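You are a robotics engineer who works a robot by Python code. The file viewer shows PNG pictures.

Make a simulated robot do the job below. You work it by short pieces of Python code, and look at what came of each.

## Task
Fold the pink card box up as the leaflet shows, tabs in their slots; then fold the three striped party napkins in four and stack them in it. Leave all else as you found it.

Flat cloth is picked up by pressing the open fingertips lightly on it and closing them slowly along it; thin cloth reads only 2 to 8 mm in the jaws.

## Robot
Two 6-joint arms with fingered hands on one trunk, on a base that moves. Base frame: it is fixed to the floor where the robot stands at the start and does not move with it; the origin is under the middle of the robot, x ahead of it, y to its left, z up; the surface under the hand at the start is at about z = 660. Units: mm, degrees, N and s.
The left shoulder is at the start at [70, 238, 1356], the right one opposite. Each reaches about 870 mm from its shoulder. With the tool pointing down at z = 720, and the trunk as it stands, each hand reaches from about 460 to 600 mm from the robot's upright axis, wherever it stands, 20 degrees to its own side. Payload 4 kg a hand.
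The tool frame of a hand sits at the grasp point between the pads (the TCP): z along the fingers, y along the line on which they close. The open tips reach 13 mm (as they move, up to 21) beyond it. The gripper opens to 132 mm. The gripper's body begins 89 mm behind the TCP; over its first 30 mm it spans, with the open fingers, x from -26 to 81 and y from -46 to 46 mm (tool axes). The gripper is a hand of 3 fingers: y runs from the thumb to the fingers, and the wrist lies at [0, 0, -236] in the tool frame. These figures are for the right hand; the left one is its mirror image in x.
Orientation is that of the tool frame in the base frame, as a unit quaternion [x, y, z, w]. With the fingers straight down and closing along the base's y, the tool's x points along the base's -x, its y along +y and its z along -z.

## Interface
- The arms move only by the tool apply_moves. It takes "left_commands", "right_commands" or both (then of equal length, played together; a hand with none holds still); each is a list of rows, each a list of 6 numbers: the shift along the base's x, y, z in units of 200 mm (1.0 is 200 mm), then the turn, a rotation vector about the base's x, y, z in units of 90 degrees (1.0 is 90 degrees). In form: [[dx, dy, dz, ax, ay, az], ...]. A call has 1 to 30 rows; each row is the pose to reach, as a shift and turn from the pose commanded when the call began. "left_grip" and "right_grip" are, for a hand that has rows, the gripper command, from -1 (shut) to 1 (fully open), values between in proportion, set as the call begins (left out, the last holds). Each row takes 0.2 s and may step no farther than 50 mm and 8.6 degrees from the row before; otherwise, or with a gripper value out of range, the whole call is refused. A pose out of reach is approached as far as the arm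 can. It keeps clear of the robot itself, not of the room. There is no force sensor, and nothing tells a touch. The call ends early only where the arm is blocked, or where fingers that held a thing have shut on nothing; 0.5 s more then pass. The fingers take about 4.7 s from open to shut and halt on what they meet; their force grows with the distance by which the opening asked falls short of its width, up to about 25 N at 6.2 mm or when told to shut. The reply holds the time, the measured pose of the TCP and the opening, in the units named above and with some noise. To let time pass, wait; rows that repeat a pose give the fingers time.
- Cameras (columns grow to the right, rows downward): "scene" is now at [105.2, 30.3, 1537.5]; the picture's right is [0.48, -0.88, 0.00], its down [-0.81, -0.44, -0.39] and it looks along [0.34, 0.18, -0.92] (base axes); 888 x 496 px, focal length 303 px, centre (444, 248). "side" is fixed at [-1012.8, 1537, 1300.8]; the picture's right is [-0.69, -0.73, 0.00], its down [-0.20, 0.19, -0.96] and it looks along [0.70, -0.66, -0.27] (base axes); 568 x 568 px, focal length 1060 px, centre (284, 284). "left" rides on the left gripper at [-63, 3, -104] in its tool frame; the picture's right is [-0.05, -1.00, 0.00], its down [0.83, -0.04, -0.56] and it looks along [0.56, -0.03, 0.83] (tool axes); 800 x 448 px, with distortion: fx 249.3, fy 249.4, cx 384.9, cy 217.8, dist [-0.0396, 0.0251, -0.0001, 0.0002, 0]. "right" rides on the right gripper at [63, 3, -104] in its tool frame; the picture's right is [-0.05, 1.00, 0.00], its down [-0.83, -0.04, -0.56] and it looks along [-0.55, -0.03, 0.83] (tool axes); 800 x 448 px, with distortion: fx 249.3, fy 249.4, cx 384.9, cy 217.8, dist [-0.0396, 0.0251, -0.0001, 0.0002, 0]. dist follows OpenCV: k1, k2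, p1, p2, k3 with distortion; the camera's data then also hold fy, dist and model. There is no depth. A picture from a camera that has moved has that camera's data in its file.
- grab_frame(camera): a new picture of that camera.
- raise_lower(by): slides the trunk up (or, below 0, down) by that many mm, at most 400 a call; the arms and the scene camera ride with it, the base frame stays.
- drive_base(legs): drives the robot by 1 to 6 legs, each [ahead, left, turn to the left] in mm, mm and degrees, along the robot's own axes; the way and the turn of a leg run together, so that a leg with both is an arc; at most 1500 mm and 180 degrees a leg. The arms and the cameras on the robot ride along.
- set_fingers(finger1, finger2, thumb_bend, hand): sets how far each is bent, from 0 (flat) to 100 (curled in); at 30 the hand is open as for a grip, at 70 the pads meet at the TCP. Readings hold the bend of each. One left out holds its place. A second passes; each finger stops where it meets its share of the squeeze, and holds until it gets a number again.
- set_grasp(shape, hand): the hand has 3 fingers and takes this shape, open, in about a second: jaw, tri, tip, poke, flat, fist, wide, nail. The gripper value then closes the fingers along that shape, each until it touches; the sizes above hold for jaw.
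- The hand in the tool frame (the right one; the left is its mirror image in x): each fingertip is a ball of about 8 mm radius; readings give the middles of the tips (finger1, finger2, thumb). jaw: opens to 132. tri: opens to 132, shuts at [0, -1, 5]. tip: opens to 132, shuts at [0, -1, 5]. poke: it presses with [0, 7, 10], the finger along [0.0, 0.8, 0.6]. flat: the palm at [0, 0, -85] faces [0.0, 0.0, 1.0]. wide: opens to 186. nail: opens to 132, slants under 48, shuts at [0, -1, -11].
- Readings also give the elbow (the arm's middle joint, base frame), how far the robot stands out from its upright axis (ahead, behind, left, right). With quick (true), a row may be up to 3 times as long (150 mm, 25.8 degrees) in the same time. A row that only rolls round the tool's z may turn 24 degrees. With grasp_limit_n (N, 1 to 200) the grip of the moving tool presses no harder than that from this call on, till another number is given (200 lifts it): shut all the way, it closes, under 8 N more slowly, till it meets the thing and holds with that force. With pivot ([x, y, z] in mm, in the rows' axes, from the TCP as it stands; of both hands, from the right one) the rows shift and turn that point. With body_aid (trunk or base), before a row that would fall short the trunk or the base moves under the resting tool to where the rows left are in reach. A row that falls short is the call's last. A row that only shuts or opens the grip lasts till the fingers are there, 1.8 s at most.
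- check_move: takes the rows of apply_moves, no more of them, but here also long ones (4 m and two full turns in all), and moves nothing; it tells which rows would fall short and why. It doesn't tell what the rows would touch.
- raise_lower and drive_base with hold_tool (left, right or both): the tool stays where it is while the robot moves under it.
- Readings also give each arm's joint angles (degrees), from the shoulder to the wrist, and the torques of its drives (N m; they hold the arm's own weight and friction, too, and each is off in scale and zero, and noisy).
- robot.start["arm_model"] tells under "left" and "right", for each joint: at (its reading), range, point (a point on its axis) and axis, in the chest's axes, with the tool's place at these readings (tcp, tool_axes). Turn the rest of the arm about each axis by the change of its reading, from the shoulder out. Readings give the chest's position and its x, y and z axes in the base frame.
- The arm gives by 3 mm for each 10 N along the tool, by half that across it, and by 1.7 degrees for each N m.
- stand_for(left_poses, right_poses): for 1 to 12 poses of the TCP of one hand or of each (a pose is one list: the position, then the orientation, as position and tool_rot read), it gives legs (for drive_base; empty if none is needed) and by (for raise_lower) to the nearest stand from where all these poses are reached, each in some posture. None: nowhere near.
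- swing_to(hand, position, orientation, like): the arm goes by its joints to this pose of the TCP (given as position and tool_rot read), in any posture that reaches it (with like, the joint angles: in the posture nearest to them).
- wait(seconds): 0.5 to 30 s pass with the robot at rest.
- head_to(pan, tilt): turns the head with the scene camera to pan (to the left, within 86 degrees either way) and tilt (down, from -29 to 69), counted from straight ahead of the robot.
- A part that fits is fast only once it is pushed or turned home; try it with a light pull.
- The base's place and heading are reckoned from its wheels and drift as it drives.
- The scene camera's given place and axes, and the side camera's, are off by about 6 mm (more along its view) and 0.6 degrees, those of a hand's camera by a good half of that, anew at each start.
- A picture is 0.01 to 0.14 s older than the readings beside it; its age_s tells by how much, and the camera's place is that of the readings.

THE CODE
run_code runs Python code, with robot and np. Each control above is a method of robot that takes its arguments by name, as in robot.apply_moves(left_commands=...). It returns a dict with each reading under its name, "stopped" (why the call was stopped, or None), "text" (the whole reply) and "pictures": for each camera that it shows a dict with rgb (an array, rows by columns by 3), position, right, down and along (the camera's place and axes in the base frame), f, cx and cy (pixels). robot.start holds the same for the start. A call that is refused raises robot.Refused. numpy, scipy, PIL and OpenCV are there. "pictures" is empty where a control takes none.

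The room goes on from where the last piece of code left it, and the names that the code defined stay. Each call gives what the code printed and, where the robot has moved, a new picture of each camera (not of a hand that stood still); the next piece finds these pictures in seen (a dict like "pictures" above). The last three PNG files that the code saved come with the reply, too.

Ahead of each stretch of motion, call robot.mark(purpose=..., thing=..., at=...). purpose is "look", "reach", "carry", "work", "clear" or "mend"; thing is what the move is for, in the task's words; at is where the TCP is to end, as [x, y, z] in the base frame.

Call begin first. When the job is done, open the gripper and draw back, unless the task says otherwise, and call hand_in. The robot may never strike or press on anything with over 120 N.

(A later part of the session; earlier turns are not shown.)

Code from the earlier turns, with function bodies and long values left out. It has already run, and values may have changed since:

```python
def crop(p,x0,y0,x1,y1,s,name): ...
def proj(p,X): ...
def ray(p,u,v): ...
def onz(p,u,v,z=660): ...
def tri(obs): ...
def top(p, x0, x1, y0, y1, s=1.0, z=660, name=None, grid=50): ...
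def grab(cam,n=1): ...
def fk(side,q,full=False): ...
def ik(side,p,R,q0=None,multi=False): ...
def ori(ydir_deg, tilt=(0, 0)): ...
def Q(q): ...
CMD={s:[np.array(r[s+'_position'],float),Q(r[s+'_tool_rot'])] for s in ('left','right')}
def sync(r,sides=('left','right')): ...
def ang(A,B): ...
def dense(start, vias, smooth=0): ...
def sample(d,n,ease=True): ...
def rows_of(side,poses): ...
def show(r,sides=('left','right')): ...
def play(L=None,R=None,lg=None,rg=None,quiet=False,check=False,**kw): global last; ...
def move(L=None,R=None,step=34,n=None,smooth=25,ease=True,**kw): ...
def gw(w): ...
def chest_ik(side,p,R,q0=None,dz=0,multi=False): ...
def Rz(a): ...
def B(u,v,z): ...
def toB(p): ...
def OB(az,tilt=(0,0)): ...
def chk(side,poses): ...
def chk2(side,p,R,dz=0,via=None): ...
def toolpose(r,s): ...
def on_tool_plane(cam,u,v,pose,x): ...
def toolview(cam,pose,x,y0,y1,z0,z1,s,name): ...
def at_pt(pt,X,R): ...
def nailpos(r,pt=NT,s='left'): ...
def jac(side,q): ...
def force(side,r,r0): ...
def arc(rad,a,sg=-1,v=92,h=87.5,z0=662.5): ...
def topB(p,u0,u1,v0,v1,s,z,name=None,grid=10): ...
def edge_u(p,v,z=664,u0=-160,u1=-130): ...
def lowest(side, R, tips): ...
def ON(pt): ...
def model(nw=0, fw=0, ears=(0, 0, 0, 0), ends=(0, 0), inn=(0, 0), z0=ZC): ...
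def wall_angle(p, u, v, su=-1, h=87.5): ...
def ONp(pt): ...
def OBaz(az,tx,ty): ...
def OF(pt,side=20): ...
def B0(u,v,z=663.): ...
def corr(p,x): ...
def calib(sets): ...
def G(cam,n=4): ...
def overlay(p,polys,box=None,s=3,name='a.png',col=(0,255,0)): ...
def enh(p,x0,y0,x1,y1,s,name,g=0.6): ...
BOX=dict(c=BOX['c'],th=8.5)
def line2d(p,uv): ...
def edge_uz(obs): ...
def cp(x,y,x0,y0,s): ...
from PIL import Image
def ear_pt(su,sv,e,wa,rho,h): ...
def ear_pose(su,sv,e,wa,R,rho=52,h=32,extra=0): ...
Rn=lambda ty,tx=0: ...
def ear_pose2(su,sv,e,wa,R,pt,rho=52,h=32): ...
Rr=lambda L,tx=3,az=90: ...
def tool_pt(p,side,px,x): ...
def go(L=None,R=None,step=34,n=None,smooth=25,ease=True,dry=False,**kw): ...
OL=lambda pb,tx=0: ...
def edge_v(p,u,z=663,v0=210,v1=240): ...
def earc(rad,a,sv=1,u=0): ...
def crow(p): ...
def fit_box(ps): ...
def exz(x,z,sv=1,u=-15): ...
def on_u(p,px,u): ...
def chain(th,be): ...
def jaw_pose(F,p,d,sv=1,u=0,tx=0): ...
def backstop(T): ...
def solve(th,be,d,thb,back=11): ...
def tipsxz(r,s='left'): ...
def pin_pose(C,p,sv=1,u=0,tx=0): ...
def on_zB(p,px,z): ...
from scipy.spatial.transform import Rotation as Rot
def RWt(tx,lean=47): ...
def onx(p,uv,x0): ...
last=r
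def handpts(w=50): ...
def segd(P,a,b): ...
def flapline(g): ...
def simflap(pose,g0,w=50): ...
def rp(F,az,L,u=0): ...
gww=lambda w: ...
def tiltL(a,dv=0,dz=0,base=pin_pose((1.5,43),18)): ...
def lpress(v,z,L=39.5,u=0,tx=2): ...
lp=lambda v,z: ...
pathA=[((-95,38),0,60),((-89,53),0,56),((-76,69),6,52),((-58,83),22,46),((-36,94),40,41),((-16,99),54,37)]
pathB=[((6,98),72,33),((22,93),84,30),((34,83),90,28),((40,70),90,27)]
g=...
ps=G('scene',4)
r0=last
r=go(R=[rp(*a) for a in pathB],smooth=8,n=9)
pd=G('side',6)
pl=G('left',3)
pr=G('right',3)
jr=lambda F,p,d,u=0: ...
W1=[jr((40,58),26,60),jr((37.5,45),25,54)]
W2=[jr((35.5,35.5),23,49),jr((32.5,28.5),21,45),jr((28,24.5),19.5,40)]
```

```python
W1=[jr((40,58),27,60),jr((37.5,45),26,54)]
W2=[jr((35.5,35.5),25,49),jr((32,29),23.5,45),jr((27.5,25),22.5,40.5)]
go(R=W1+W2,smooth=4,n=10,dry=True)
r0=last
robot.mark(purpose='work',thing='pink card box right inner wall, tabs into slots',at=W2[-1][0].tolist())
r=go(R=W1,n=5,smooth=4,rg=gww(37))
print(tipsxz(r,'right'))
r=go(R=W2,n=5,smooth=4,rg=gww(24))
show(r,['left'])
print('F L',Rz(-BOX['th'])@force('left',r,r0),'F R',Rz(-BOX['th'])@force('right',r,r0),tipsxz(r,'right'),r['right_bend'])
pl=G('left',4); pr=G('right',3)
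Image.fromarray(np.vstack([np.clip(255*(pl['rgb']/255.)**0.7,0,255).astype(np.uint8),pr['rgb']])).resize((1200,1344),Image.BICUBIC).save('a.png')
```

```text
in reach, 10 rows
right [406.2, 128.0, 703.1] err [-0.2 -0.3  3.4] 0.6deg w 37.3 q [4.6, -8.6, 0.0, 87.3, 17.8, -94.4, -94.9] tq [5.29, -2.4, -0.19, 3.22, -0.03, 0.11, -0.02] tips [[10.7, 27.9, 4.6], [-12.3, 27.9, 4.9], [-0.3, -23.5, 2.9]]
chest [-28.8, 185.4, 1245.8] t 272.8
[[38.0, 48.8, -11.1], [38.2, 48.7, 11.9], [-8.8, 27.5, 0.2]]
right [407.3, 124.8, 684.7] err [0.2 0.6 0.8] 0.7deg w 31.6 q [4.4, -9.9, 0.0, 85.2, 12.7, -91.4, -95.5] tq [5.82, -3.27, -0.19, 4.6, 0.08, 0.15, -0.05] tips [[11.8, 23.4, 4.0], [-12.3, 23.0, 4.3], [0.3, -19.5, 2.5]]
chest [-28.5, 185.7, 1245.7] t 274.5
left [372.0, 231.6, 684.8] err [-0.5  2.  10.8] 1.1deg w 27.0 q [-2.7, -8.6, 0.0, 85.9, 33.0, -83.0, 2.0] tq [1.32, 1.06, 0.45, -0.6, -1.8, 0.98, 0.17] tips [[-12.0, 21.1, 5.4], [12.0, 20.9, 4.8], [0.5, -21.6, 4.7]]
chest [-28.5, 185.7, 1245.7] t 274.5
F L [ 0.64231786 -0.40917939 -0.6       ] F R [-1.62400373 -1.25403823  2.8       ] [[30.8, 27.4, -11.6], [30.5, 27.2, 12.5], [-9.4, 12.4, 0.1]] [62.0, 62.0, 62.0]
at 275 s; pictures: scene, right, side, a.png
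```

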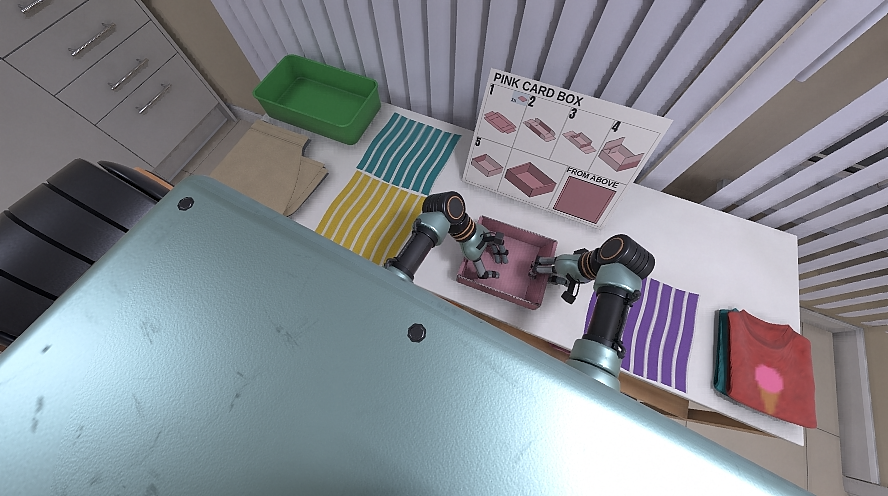

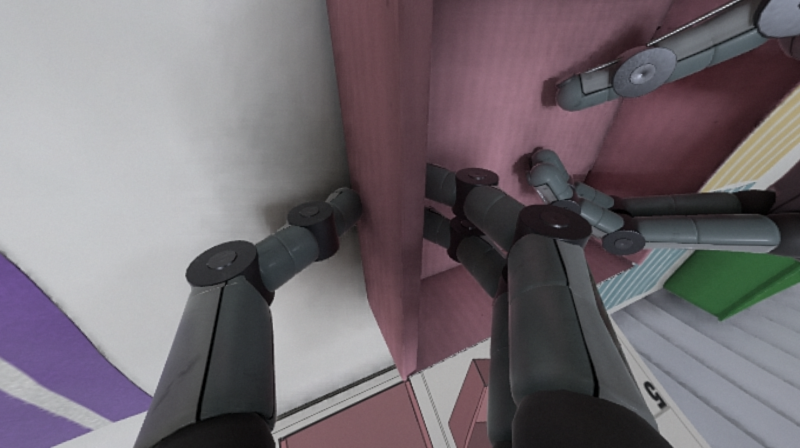

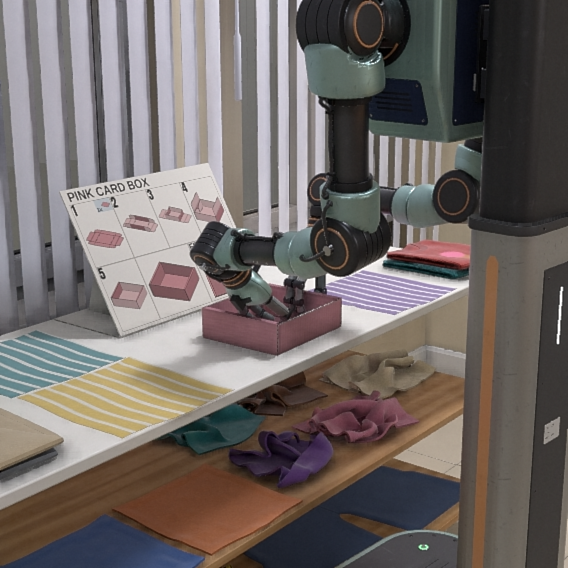

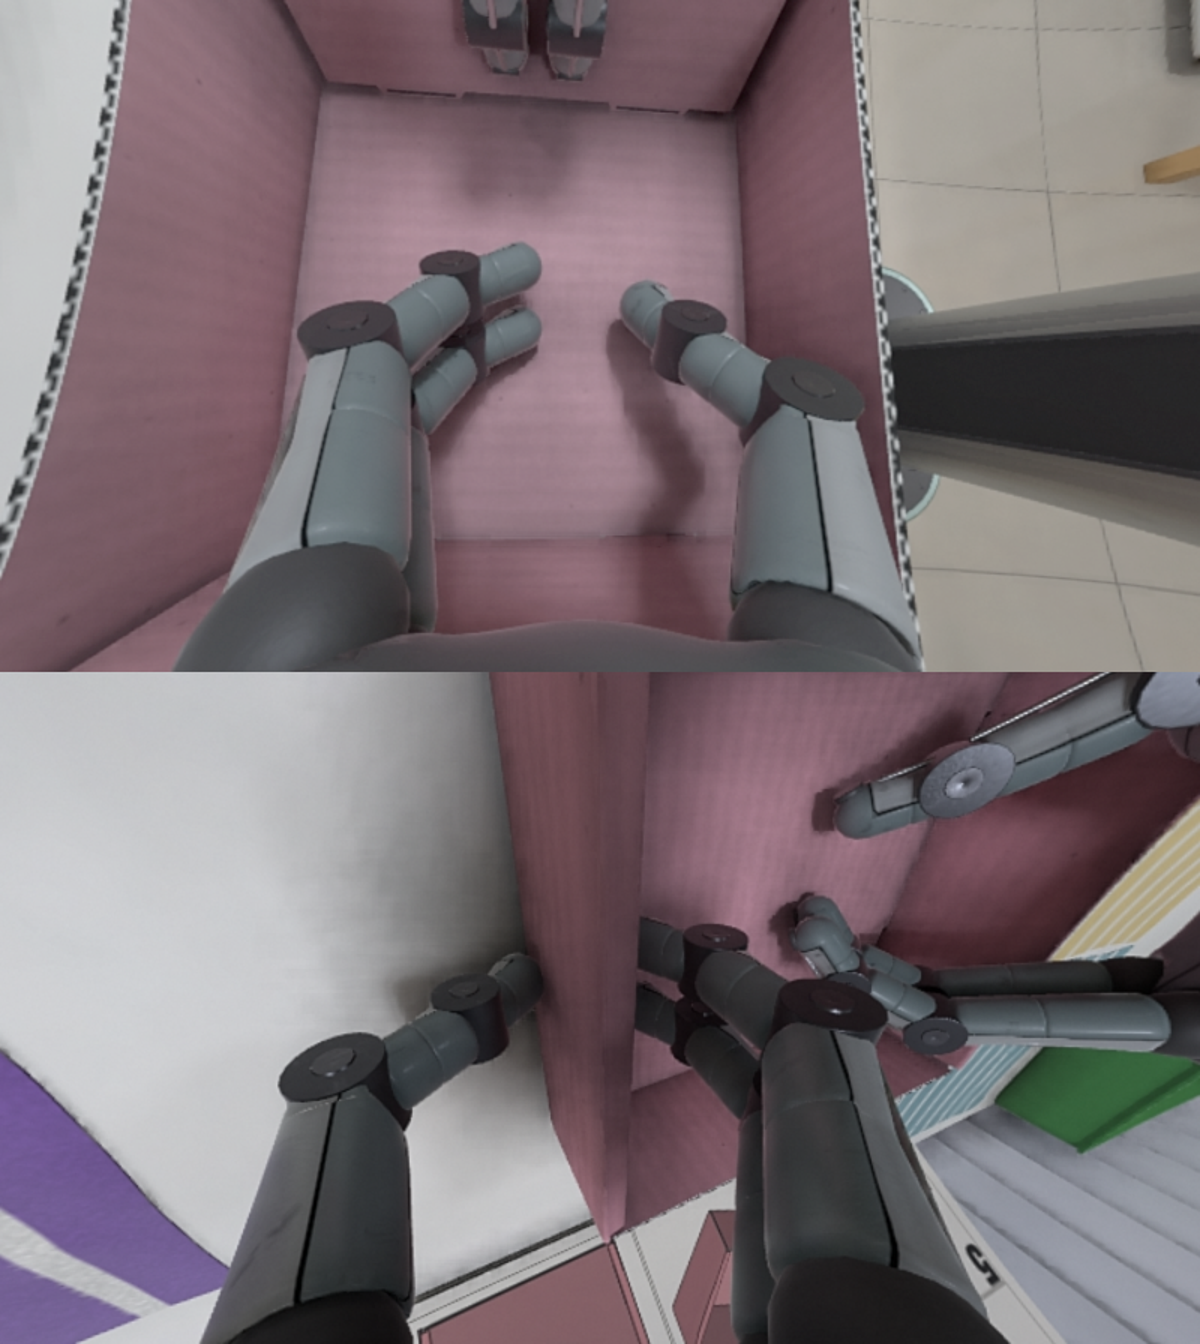

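```python
W3=[jr((21,27),22.5,40.5),jr((14,30),23,40.5),jr((7,30.5),23.5,40.5)]
Lh=lp(14,658.5)
r0=last
robot.mark(purpose='work',thing='pink card box right inner wall, tabs into slots',at=W3[-1][0].tolist())
r=go(L=[Lh,Lh],R=W3,n=8,smooth=3)
print('F L',Rz(-BOX['th'])@force('left',r,r0),'F R',Rz(-BOX['th'])@force('right',r,r0),tipsxz(r,'right'),r['right_bend'])
pl=G('left',6); crop(pl,180,0,540,130,4,'a.png')
im=topB(pl,-110,110,-130,130,4,663,None); Image.fromarray(np.clip(255*(im/255.)**0.7,0,255).astype(np.uint8)).save('b.png')
```

```text
left [375.6, 224.7, 685.0] err [ 1.8  0.4 13.5] 1.6deg w 27.3 q [-2.3, -9.4, 0.0, 85.2, 32.6, -82.4, 1.5] tq [-2.11, 4.66, 0.42, -2.0, -2.93, 0.85, 0.34] tips [[-12.0, 21.1, 5.4], [11.7, 21.5, 5.4], [0.5, -21.6, 4.7]]
right [409.1, 108.5, 688.5] err [-1.3  4.5 -0.6] 0.5deg w 24.6 q [4.7, -6.7, 0.0, 85.7, 17.0, -92.6, -95.2] tq [6.32, 2.22, 0.1, 6.38, -1.52, -0.43, -0.05] tips [[12.7, 23.6, 6.3], [-12.0, 24.4, 6.2], [0.6, -21.5, 3.6]]
chest [-28.2, 186.0, 1245.8] t 276.9
F L [ 2.53112995 -5.58241715  3.4       ] F R [ 4.62336323 10.28807623 -6.4       ] [[15.4, 29.7, -13.2], [16.0, 30.2, 11.5], [-26.9, 14.0, -1.2]] [60.0, 60.0, 63.0]
at 277 s; pictures: scene, right, left, side, a.png, b.png
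```

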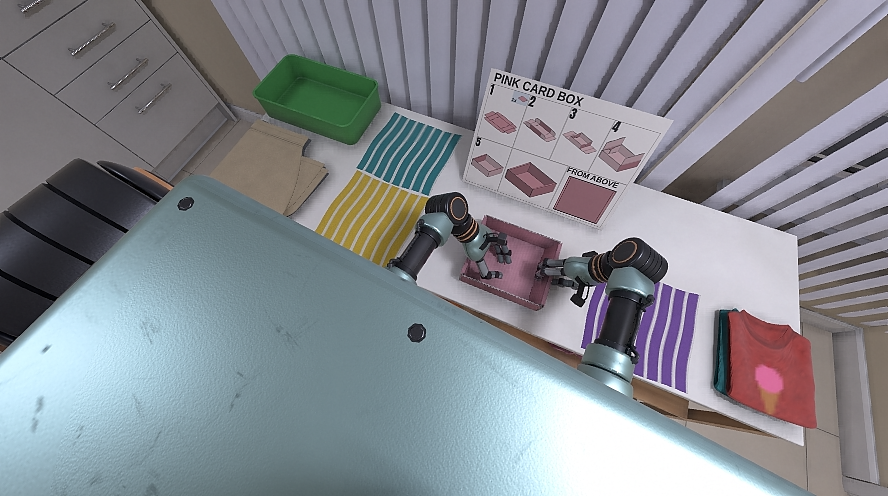

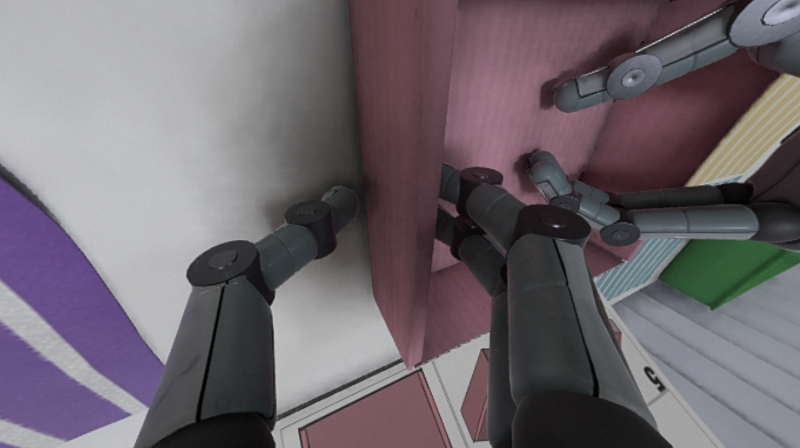

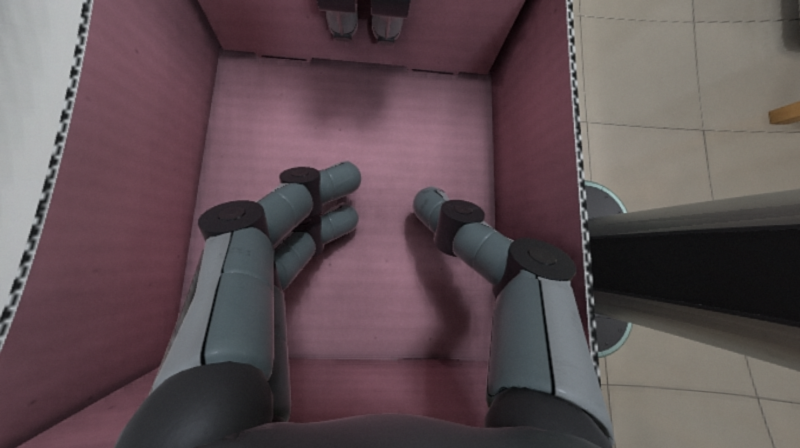

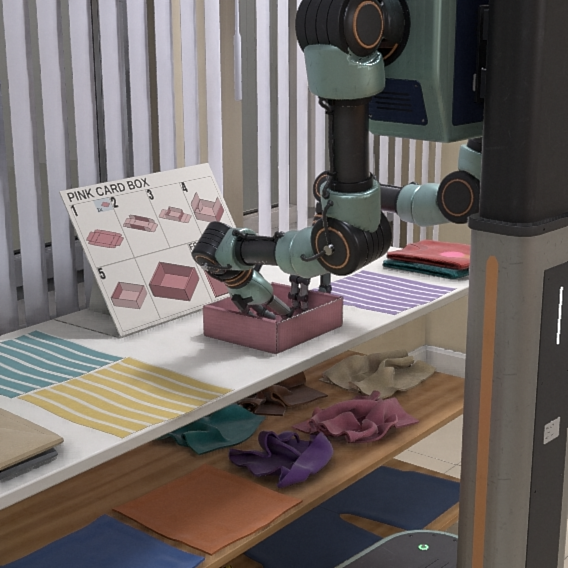

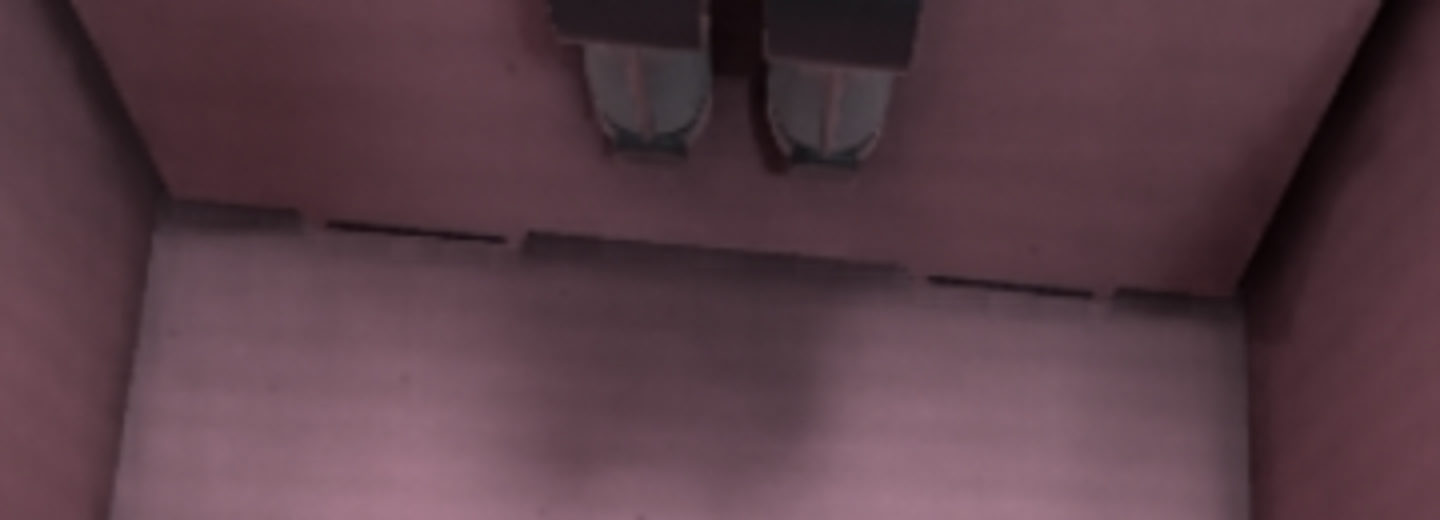

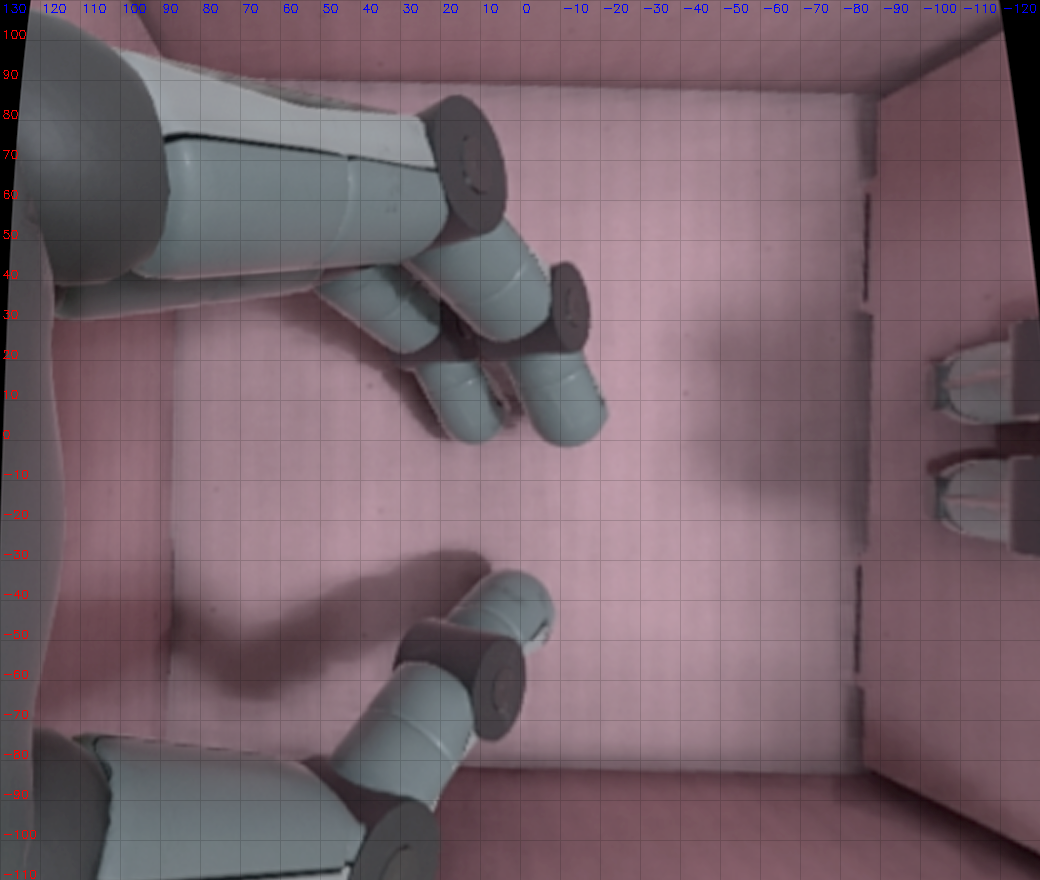

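```python
BOX['c']=B(1.5,-7.5,0)[:2]
def pitchR(pose,pt,a,d=(0,0,0)):
    X=pose[0]+pose[1]@np.array(pt); Rm=Rz(BOX['th'])@Rot.from_euler('x',a,degrees=True).as_matrix()@Rz(-BOX['th'])
    return at_pt(pt,X+Rz(BOX['th'])@np.array(d,float),Rm@pose[1])
A1=pitchR(CMD['right'],(0,24,6),-4)
A2=pitchR(A1,(0,-3,5),13,(0,-1.5,2.5))
go(R=[A1,A2],dry=True,n=8,smooth=1)
r0=last
robot.mark(purpose='work',thing='pink card box right inner wall, tabs into slots',at=A2[0].tolist())
r=go(R=[A1],n=4,rg=-1)
print(tipsxz(r,'right'),r['right_bend'])
r=go(R=[A2],n=8)
show(r,['left'])
print('F L',Rz(-BOX['th'])@force('left',r,r0),'F R',Rz(-BOX['th'])@force('right',r,r0),tipsxz(r,'right'),r['right_bend'])
pl=G('left',6); crop(pl,180,0,540,130,4,'a.png')
im=topB(pl,-110,110,-130,130,4,663,None); Image.fromarray(np.clip(255*(im/255.)**0.7,0,255).astype(np.uint8)).save('b.png')
```

```text
in reach, 8 rows
right [409.2, 106.0, 689.4] err [-1.2  2.2 -1.4] 0.6deg w 15.1 q [4.5, -8.8, 0.0, 86.9, 11.3, -93.3, -95.1] tq [7.74, -0.43, -0.17, 6.47, -0.8, -0.41, -0.04] tips [[11.6, 25.2, 5.9], [-12.2, 25.2, 5.9], [0.3, -6.9, 2.9]]
chest [-27.9, 185.9, 1245.7] t 278.2
[[22.0, 30.0, -13.9], [21.9, 30.0, 9.9], [-9.2, 21.8, -2.7]] [59.0, 59.0, 71.0]
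right [409.2, 104.3, 688.0] err [-1.7  3.3 -5.4] 0.7deg w 13.2 q [5.4, -1.6, 0.0, 82.6, 30.2, -91.3, -96.2] tq [10.16, 1.64, 0.13, 9.35, 0.67, -0.73, -0.12] tips [[11.0, 21.8, 6.0], [-11.7, 22.7, 5.8], [0.2, -5.0, 1.8]]
chest [-26.7, 185.8, 1245.7] t 280.2
left [376.9, 224.6, 684.9] err [ 3.1  0.3 13.4] 1.7deg w 27.0 q [-2.3, -9.4, 0.0, 85.3, 32.6, -82.4, 1.4] tq [-2.36, 4.15, 0.49, -2.66, -3.09, 0.65, 0.31] tips [[-12.0, 21.1, 5.4], [12.2, 20.6, 5.3], [0.5, -21.6, 4.7]]
chest [-26.7, 185.8, 1245.7] t 280.2
F L [-0.05365098  1.52876472  1.7       ] F R [  1.1807803    1.02262304 -11.9       ] [[16.3, 31.9, -13.6], [16.9, 32.6, 9.1], [-8.7, 21.3, -2.8]] [61.0, 62.0, 72.0]
at 281 s; pictures: scene, right, side, a.png, b.png
```

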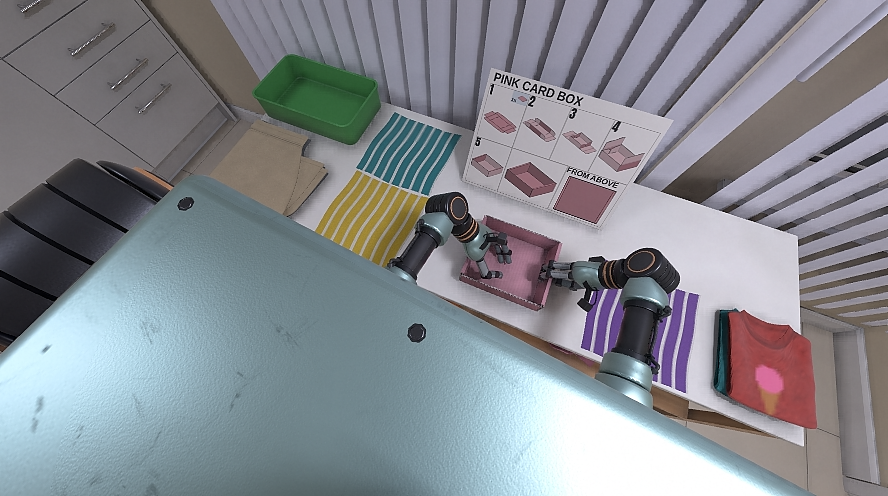

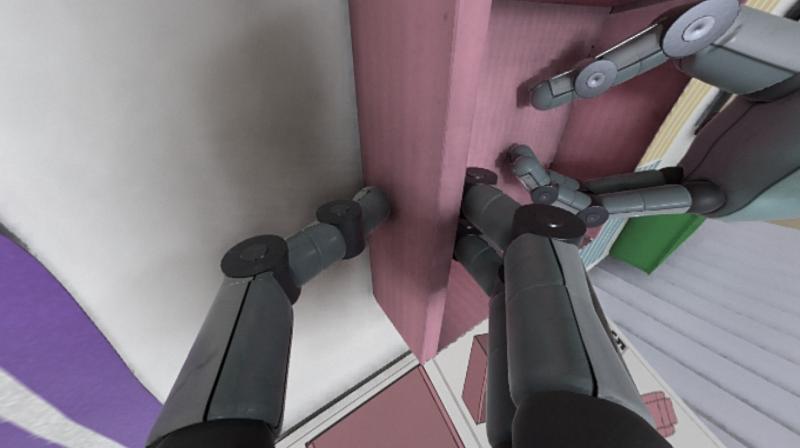

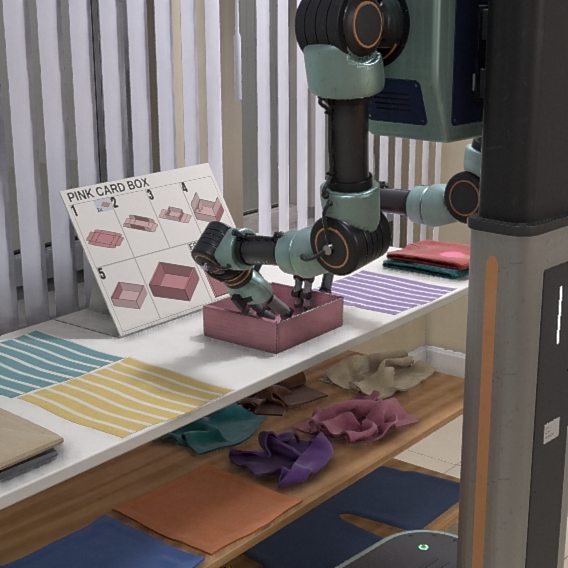

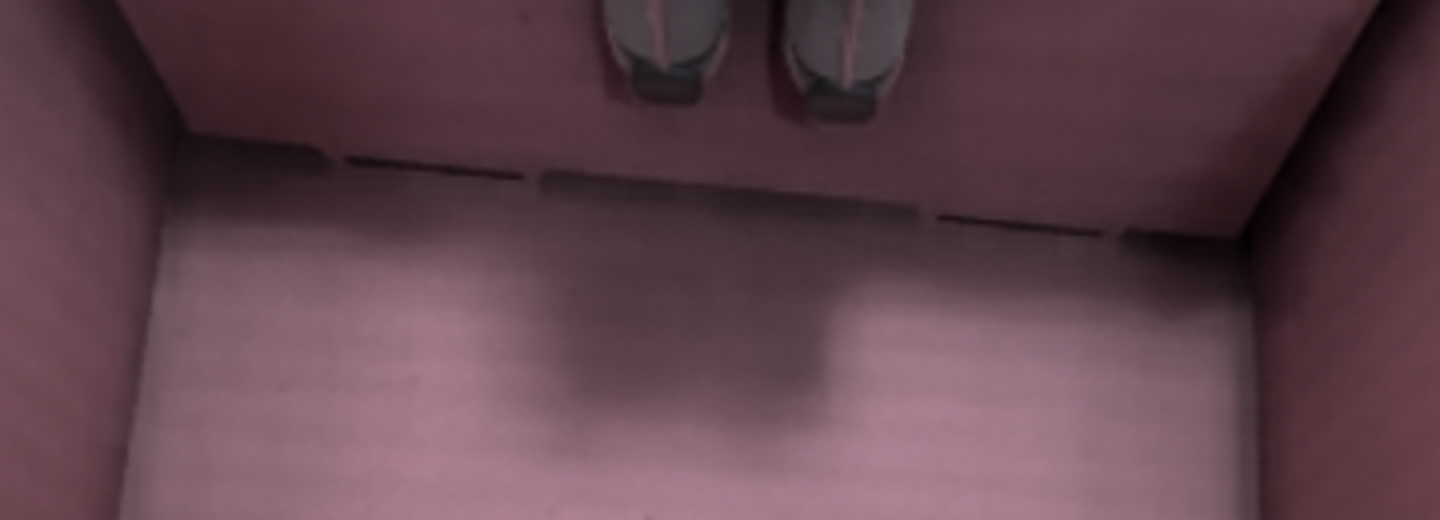

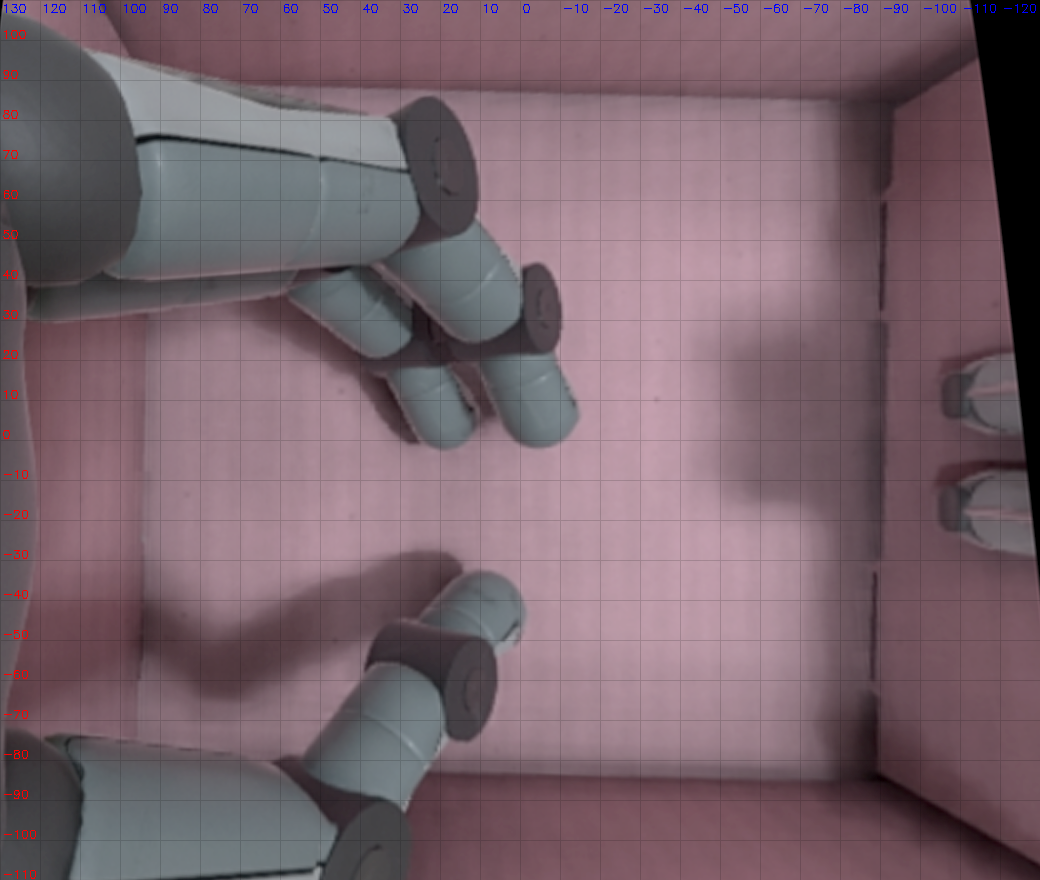

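```python
FT=np.array([0,26,5.])
G0=at_pt(FT,exz(20.0,31,-1,-1.5),OB(90,(0,-29)))
G1=at_pt(FT,exz(21.5,20,-1,-1.5),OB(90,(0,-17.5)))
G2=pitchR(G1,(0,-1.5,4.5),12,(0,-3,3.0))
go(R=[G0,G1,G2],dry=True,n=14,smooth=1)
r0=last
robot.mark(purpose='work',thing='pink card box right inner wall, tabs into slots',at=G2[0].tolist())
r=go(R=[G0,G1],n=6,smooth=2,rg=gww(21))
print(tipsxz(r,'right'),r['right_bend'])
r=play(R=[G1],rg=-1)
print(tipsxz(r,'right'),r['right_bend'])
r=go(R=[G2],n=8)
show(r,['left'])
print('F L',Rz(-BOX['th'])@force('left',r,r0),'F R',Rz(-BOX['th'])@force('right',r,r0),tipsxz(r,'right'),r['right_bend'])
pl=G('left',6); crop(pl,180,0,540,130,4,'a.png')
im=topB(pl,-110,110,-130,130,4,663,None); Image.fromarray(np.clip(255*(im/255.)**0.7,0,255).astype(np.uint8)).save('b.png')
```

```text
in reach, 14 rows
right [409.2, 107.5, 680.4] err [-1.   2.4  0.9] 0.6deg w 22.4 q [4.4, -10.1, 0.0, 85.6, 7.9, -91.6, -95.6] tq [6.69, -0.77, -0.11, 5.49, -1.0, 0.01, 0.0] tips [[12.1, 21.3, 6.6], [-11.8, 20.1, 4.9], [-0.8, -17.9, 3.9]]
chest [-28.7, 185.8, 1245.8] t 282.5
[[20.0, 18.1, -14.2], [18.4, 19.5, 9.6], [-18.1, 8.7, -1.2]] [62.0, 63.0, 64.0]
right [409.4, 105.0, 678.5] err [-0.8 -0.1 -1. ] 0.2deg w 10.3 q [4.4, -10.0, 0.0, 85.4, 7.6, -91.5, -95.6] tq [8.59, -4.88, 0.04, 7.73, 0.91, -0.2, -0.05] tips [[12.7, 16.6, 5.1], [-11.8, 16.6, 4.5], [0.1, -5.1, 2.8]]
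chest [-27.6, 185.0, 1245.7] t 284.8
[[12.6, 16.1, -15.1], [12.5, 16.8, 9.4], [-8.8, 11.8, -2.4]] [65.0, 66.0, 73.0]
right [410.3, 103.9, 678.6] err [-0.6  2.8 -3.8] 0.5deg w 9.2 q [5.6, -2.9, 0.0, 81.6, 26.0, -90.4, -96.5] tq [11.52, -1.04, -0.05, 9.94, 1.44, -0.78, -0.07] tips [[12.7, 16.6, 5.1], [-12.0, 17.4, 5.8], [0.3, -4.2, 2.0]]
chest [-26.5, 185.4, 1245.7] t 286.6
left [377.4, 224.4, 685.1] err [ 3.6  0.1 13.6] 1.7deg w 26.7 q [-2.2, -9.4, 0.0, 85.3, 32.6, -82.4, 1.4] tq [-3.24, 4.46, 0.52, -2.74, -3.16, 0.58, 0.32] tips [[-12.0, 21.1, 5.4], [12.2, 20.6, 5.3], [0.5, -21.6, 4.7]]
chest [-26.5, 185.4, 1245.7] t 286.6
F L [ 1.26847533 -0.91704435 -0.2       ] F R [-1.51842505 -3.70329385 -1.9       ] [[11.0, 19.7, -14.3], [12.0, 19.5, 10.4], [-8.7, 12.3, -1.9]] [64.0, 65.0, 73.0]
at 287 s; pictures: scene, right, side, a.png, b.png
```

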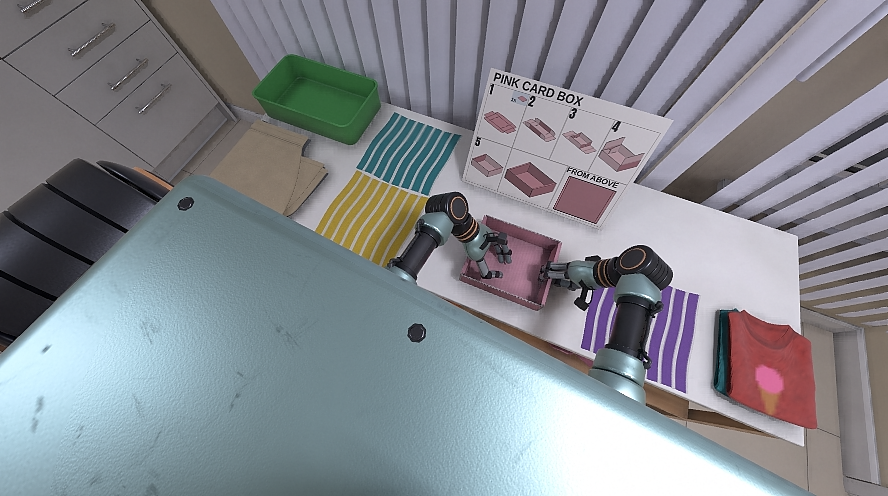

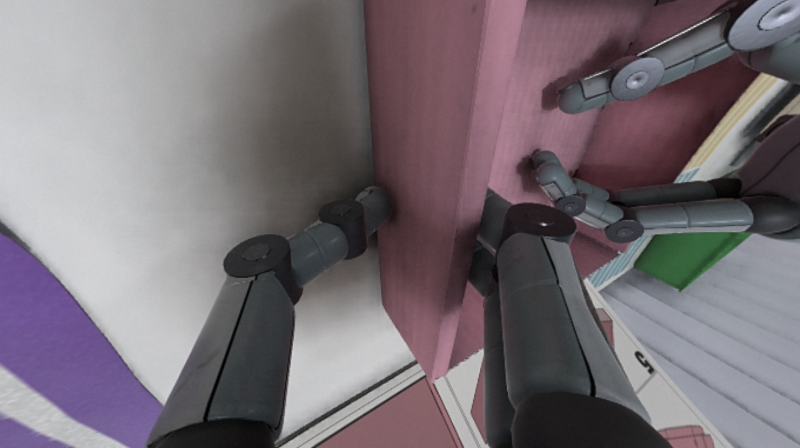

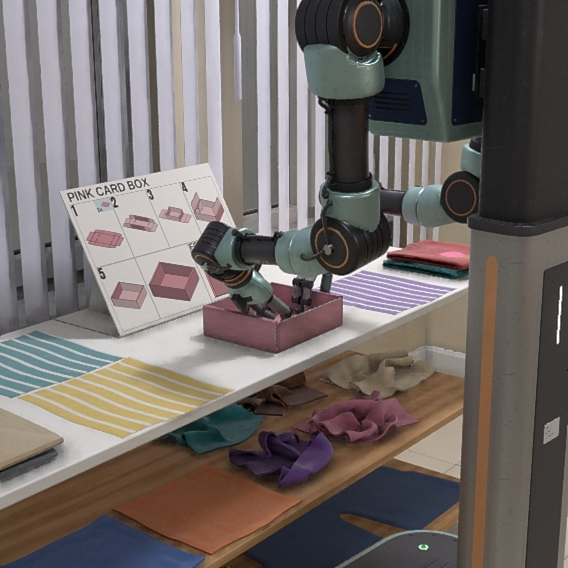

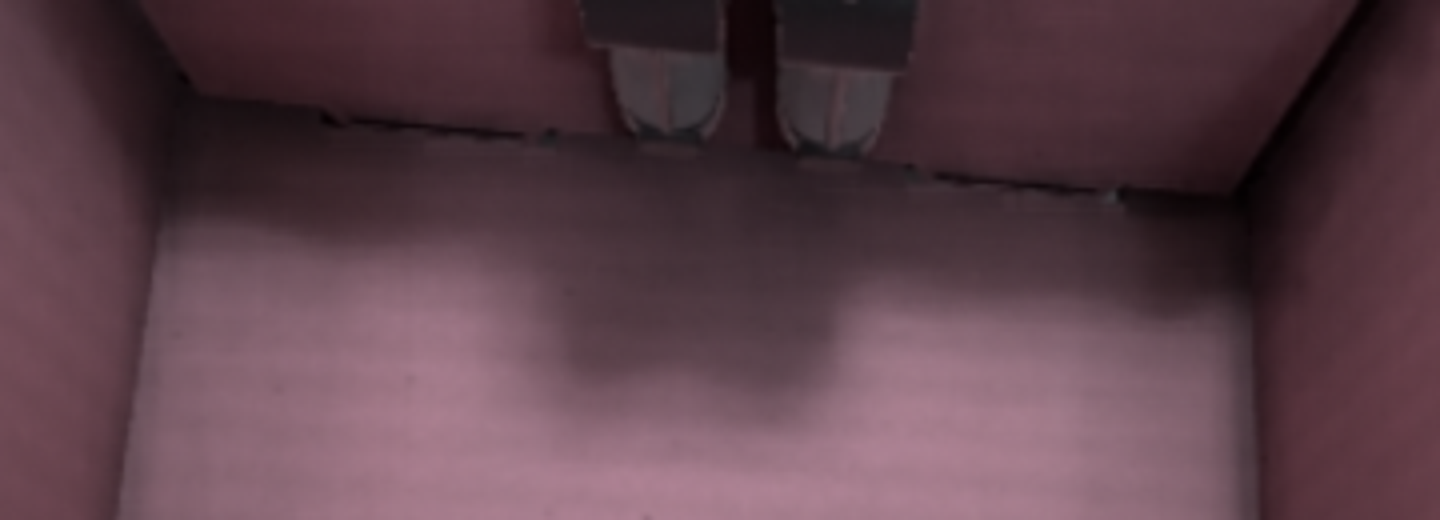

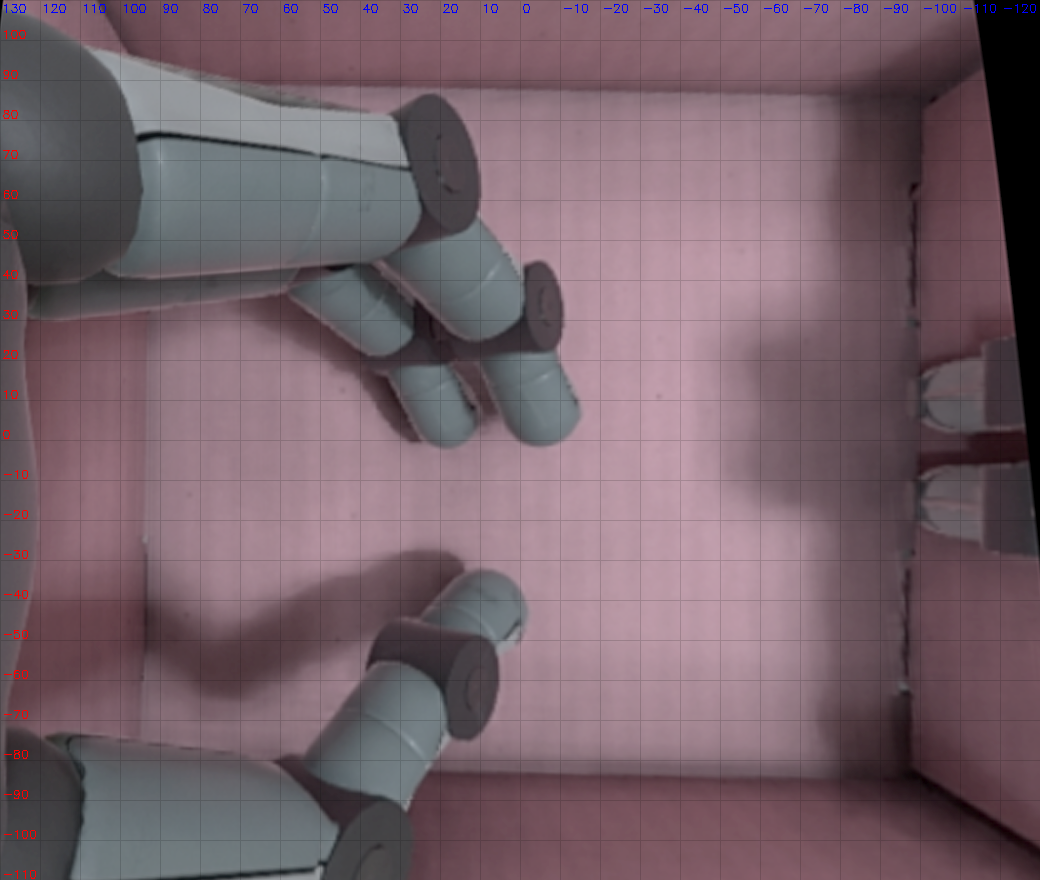

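```python
G3=pitchR(G1,(0,6,4),1.5,(0,0,-5.5))
r0=last
robot.mark(purpose='work',thing='pink card box right inner wall, press tabs home',at=G3[0].tolist())
r=go(R=[G3],n=6)
print(tipsxz(r,'right'))
pl=G('left',6); crop(pl,180,0,540,130,4,'a.png')
Rw=[pin_pose((0,16),20,-1,-1.5),pin_pose((1.5,27),21,-1,-1.5),jr((21,62),24,41,-1.5),jr((19,75),25,41,-1.5),jr((4.5,78),25,41,-1.5)]
robot.mark(purpose='work',thing='pink card box right end wall, press its top down',at=Rw[-1][0].tolist())
r=go(R=Rw,n=8,smooth=5,rg=gww(26))
print(tipsxz(r,'right'))
pl=G('left',8); crop(pl,180,0,540,130,4,'b.png')
pr=G('right',4); crop(pr,200,0,600,448,2.5,'c.png')
```

```text
right [410.7, 104.5, 677.7] err [ 0.5 -0.5  3.9] 0.5deg w 10.0 q [4.8, -8.9, 0.0, 84.5, 10.2, -91.0, -95.4] tq [6.06, -3.33, -0.17, 4.85, 0.2, 0.34, 0.01] tips [[12.3, 17.0, 3.5], [-12.2, 16.1, 3.8], [0.3, -4.2, 2.0]]
chest [-29.0, 185.0, 1245.9] t 288.0
[[11.8, 17.4, -13.4], [10.9, 17.0, 11.1], [-8.8, 11.9, -1.4]]
right [411.4, 94.0, 735.3] err [-0.6 -0.  -0.6] 0.5deg w 27.0 q [4.9, -4.4, 0.0, 93.9, 21.1, -100.5, -92.4] tq [6.84, -1.01, -0.19, 6.21, 0.44, 0.07, -0.06] tips [[12.1, 20.8, 4.8], [-12.1, 21.0, 5.8], [0.4, -22.4, 4.1]]
chest [-28.0, 184.9, 1245.8] t 290.6
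[[5.0, 77.2, -14.2], [5.5, 76.6, 10.0], [-34.4, 59.5, -2.5]]
at 291 s; pictures: scene, right, side, a.png, b.png, c.png
```

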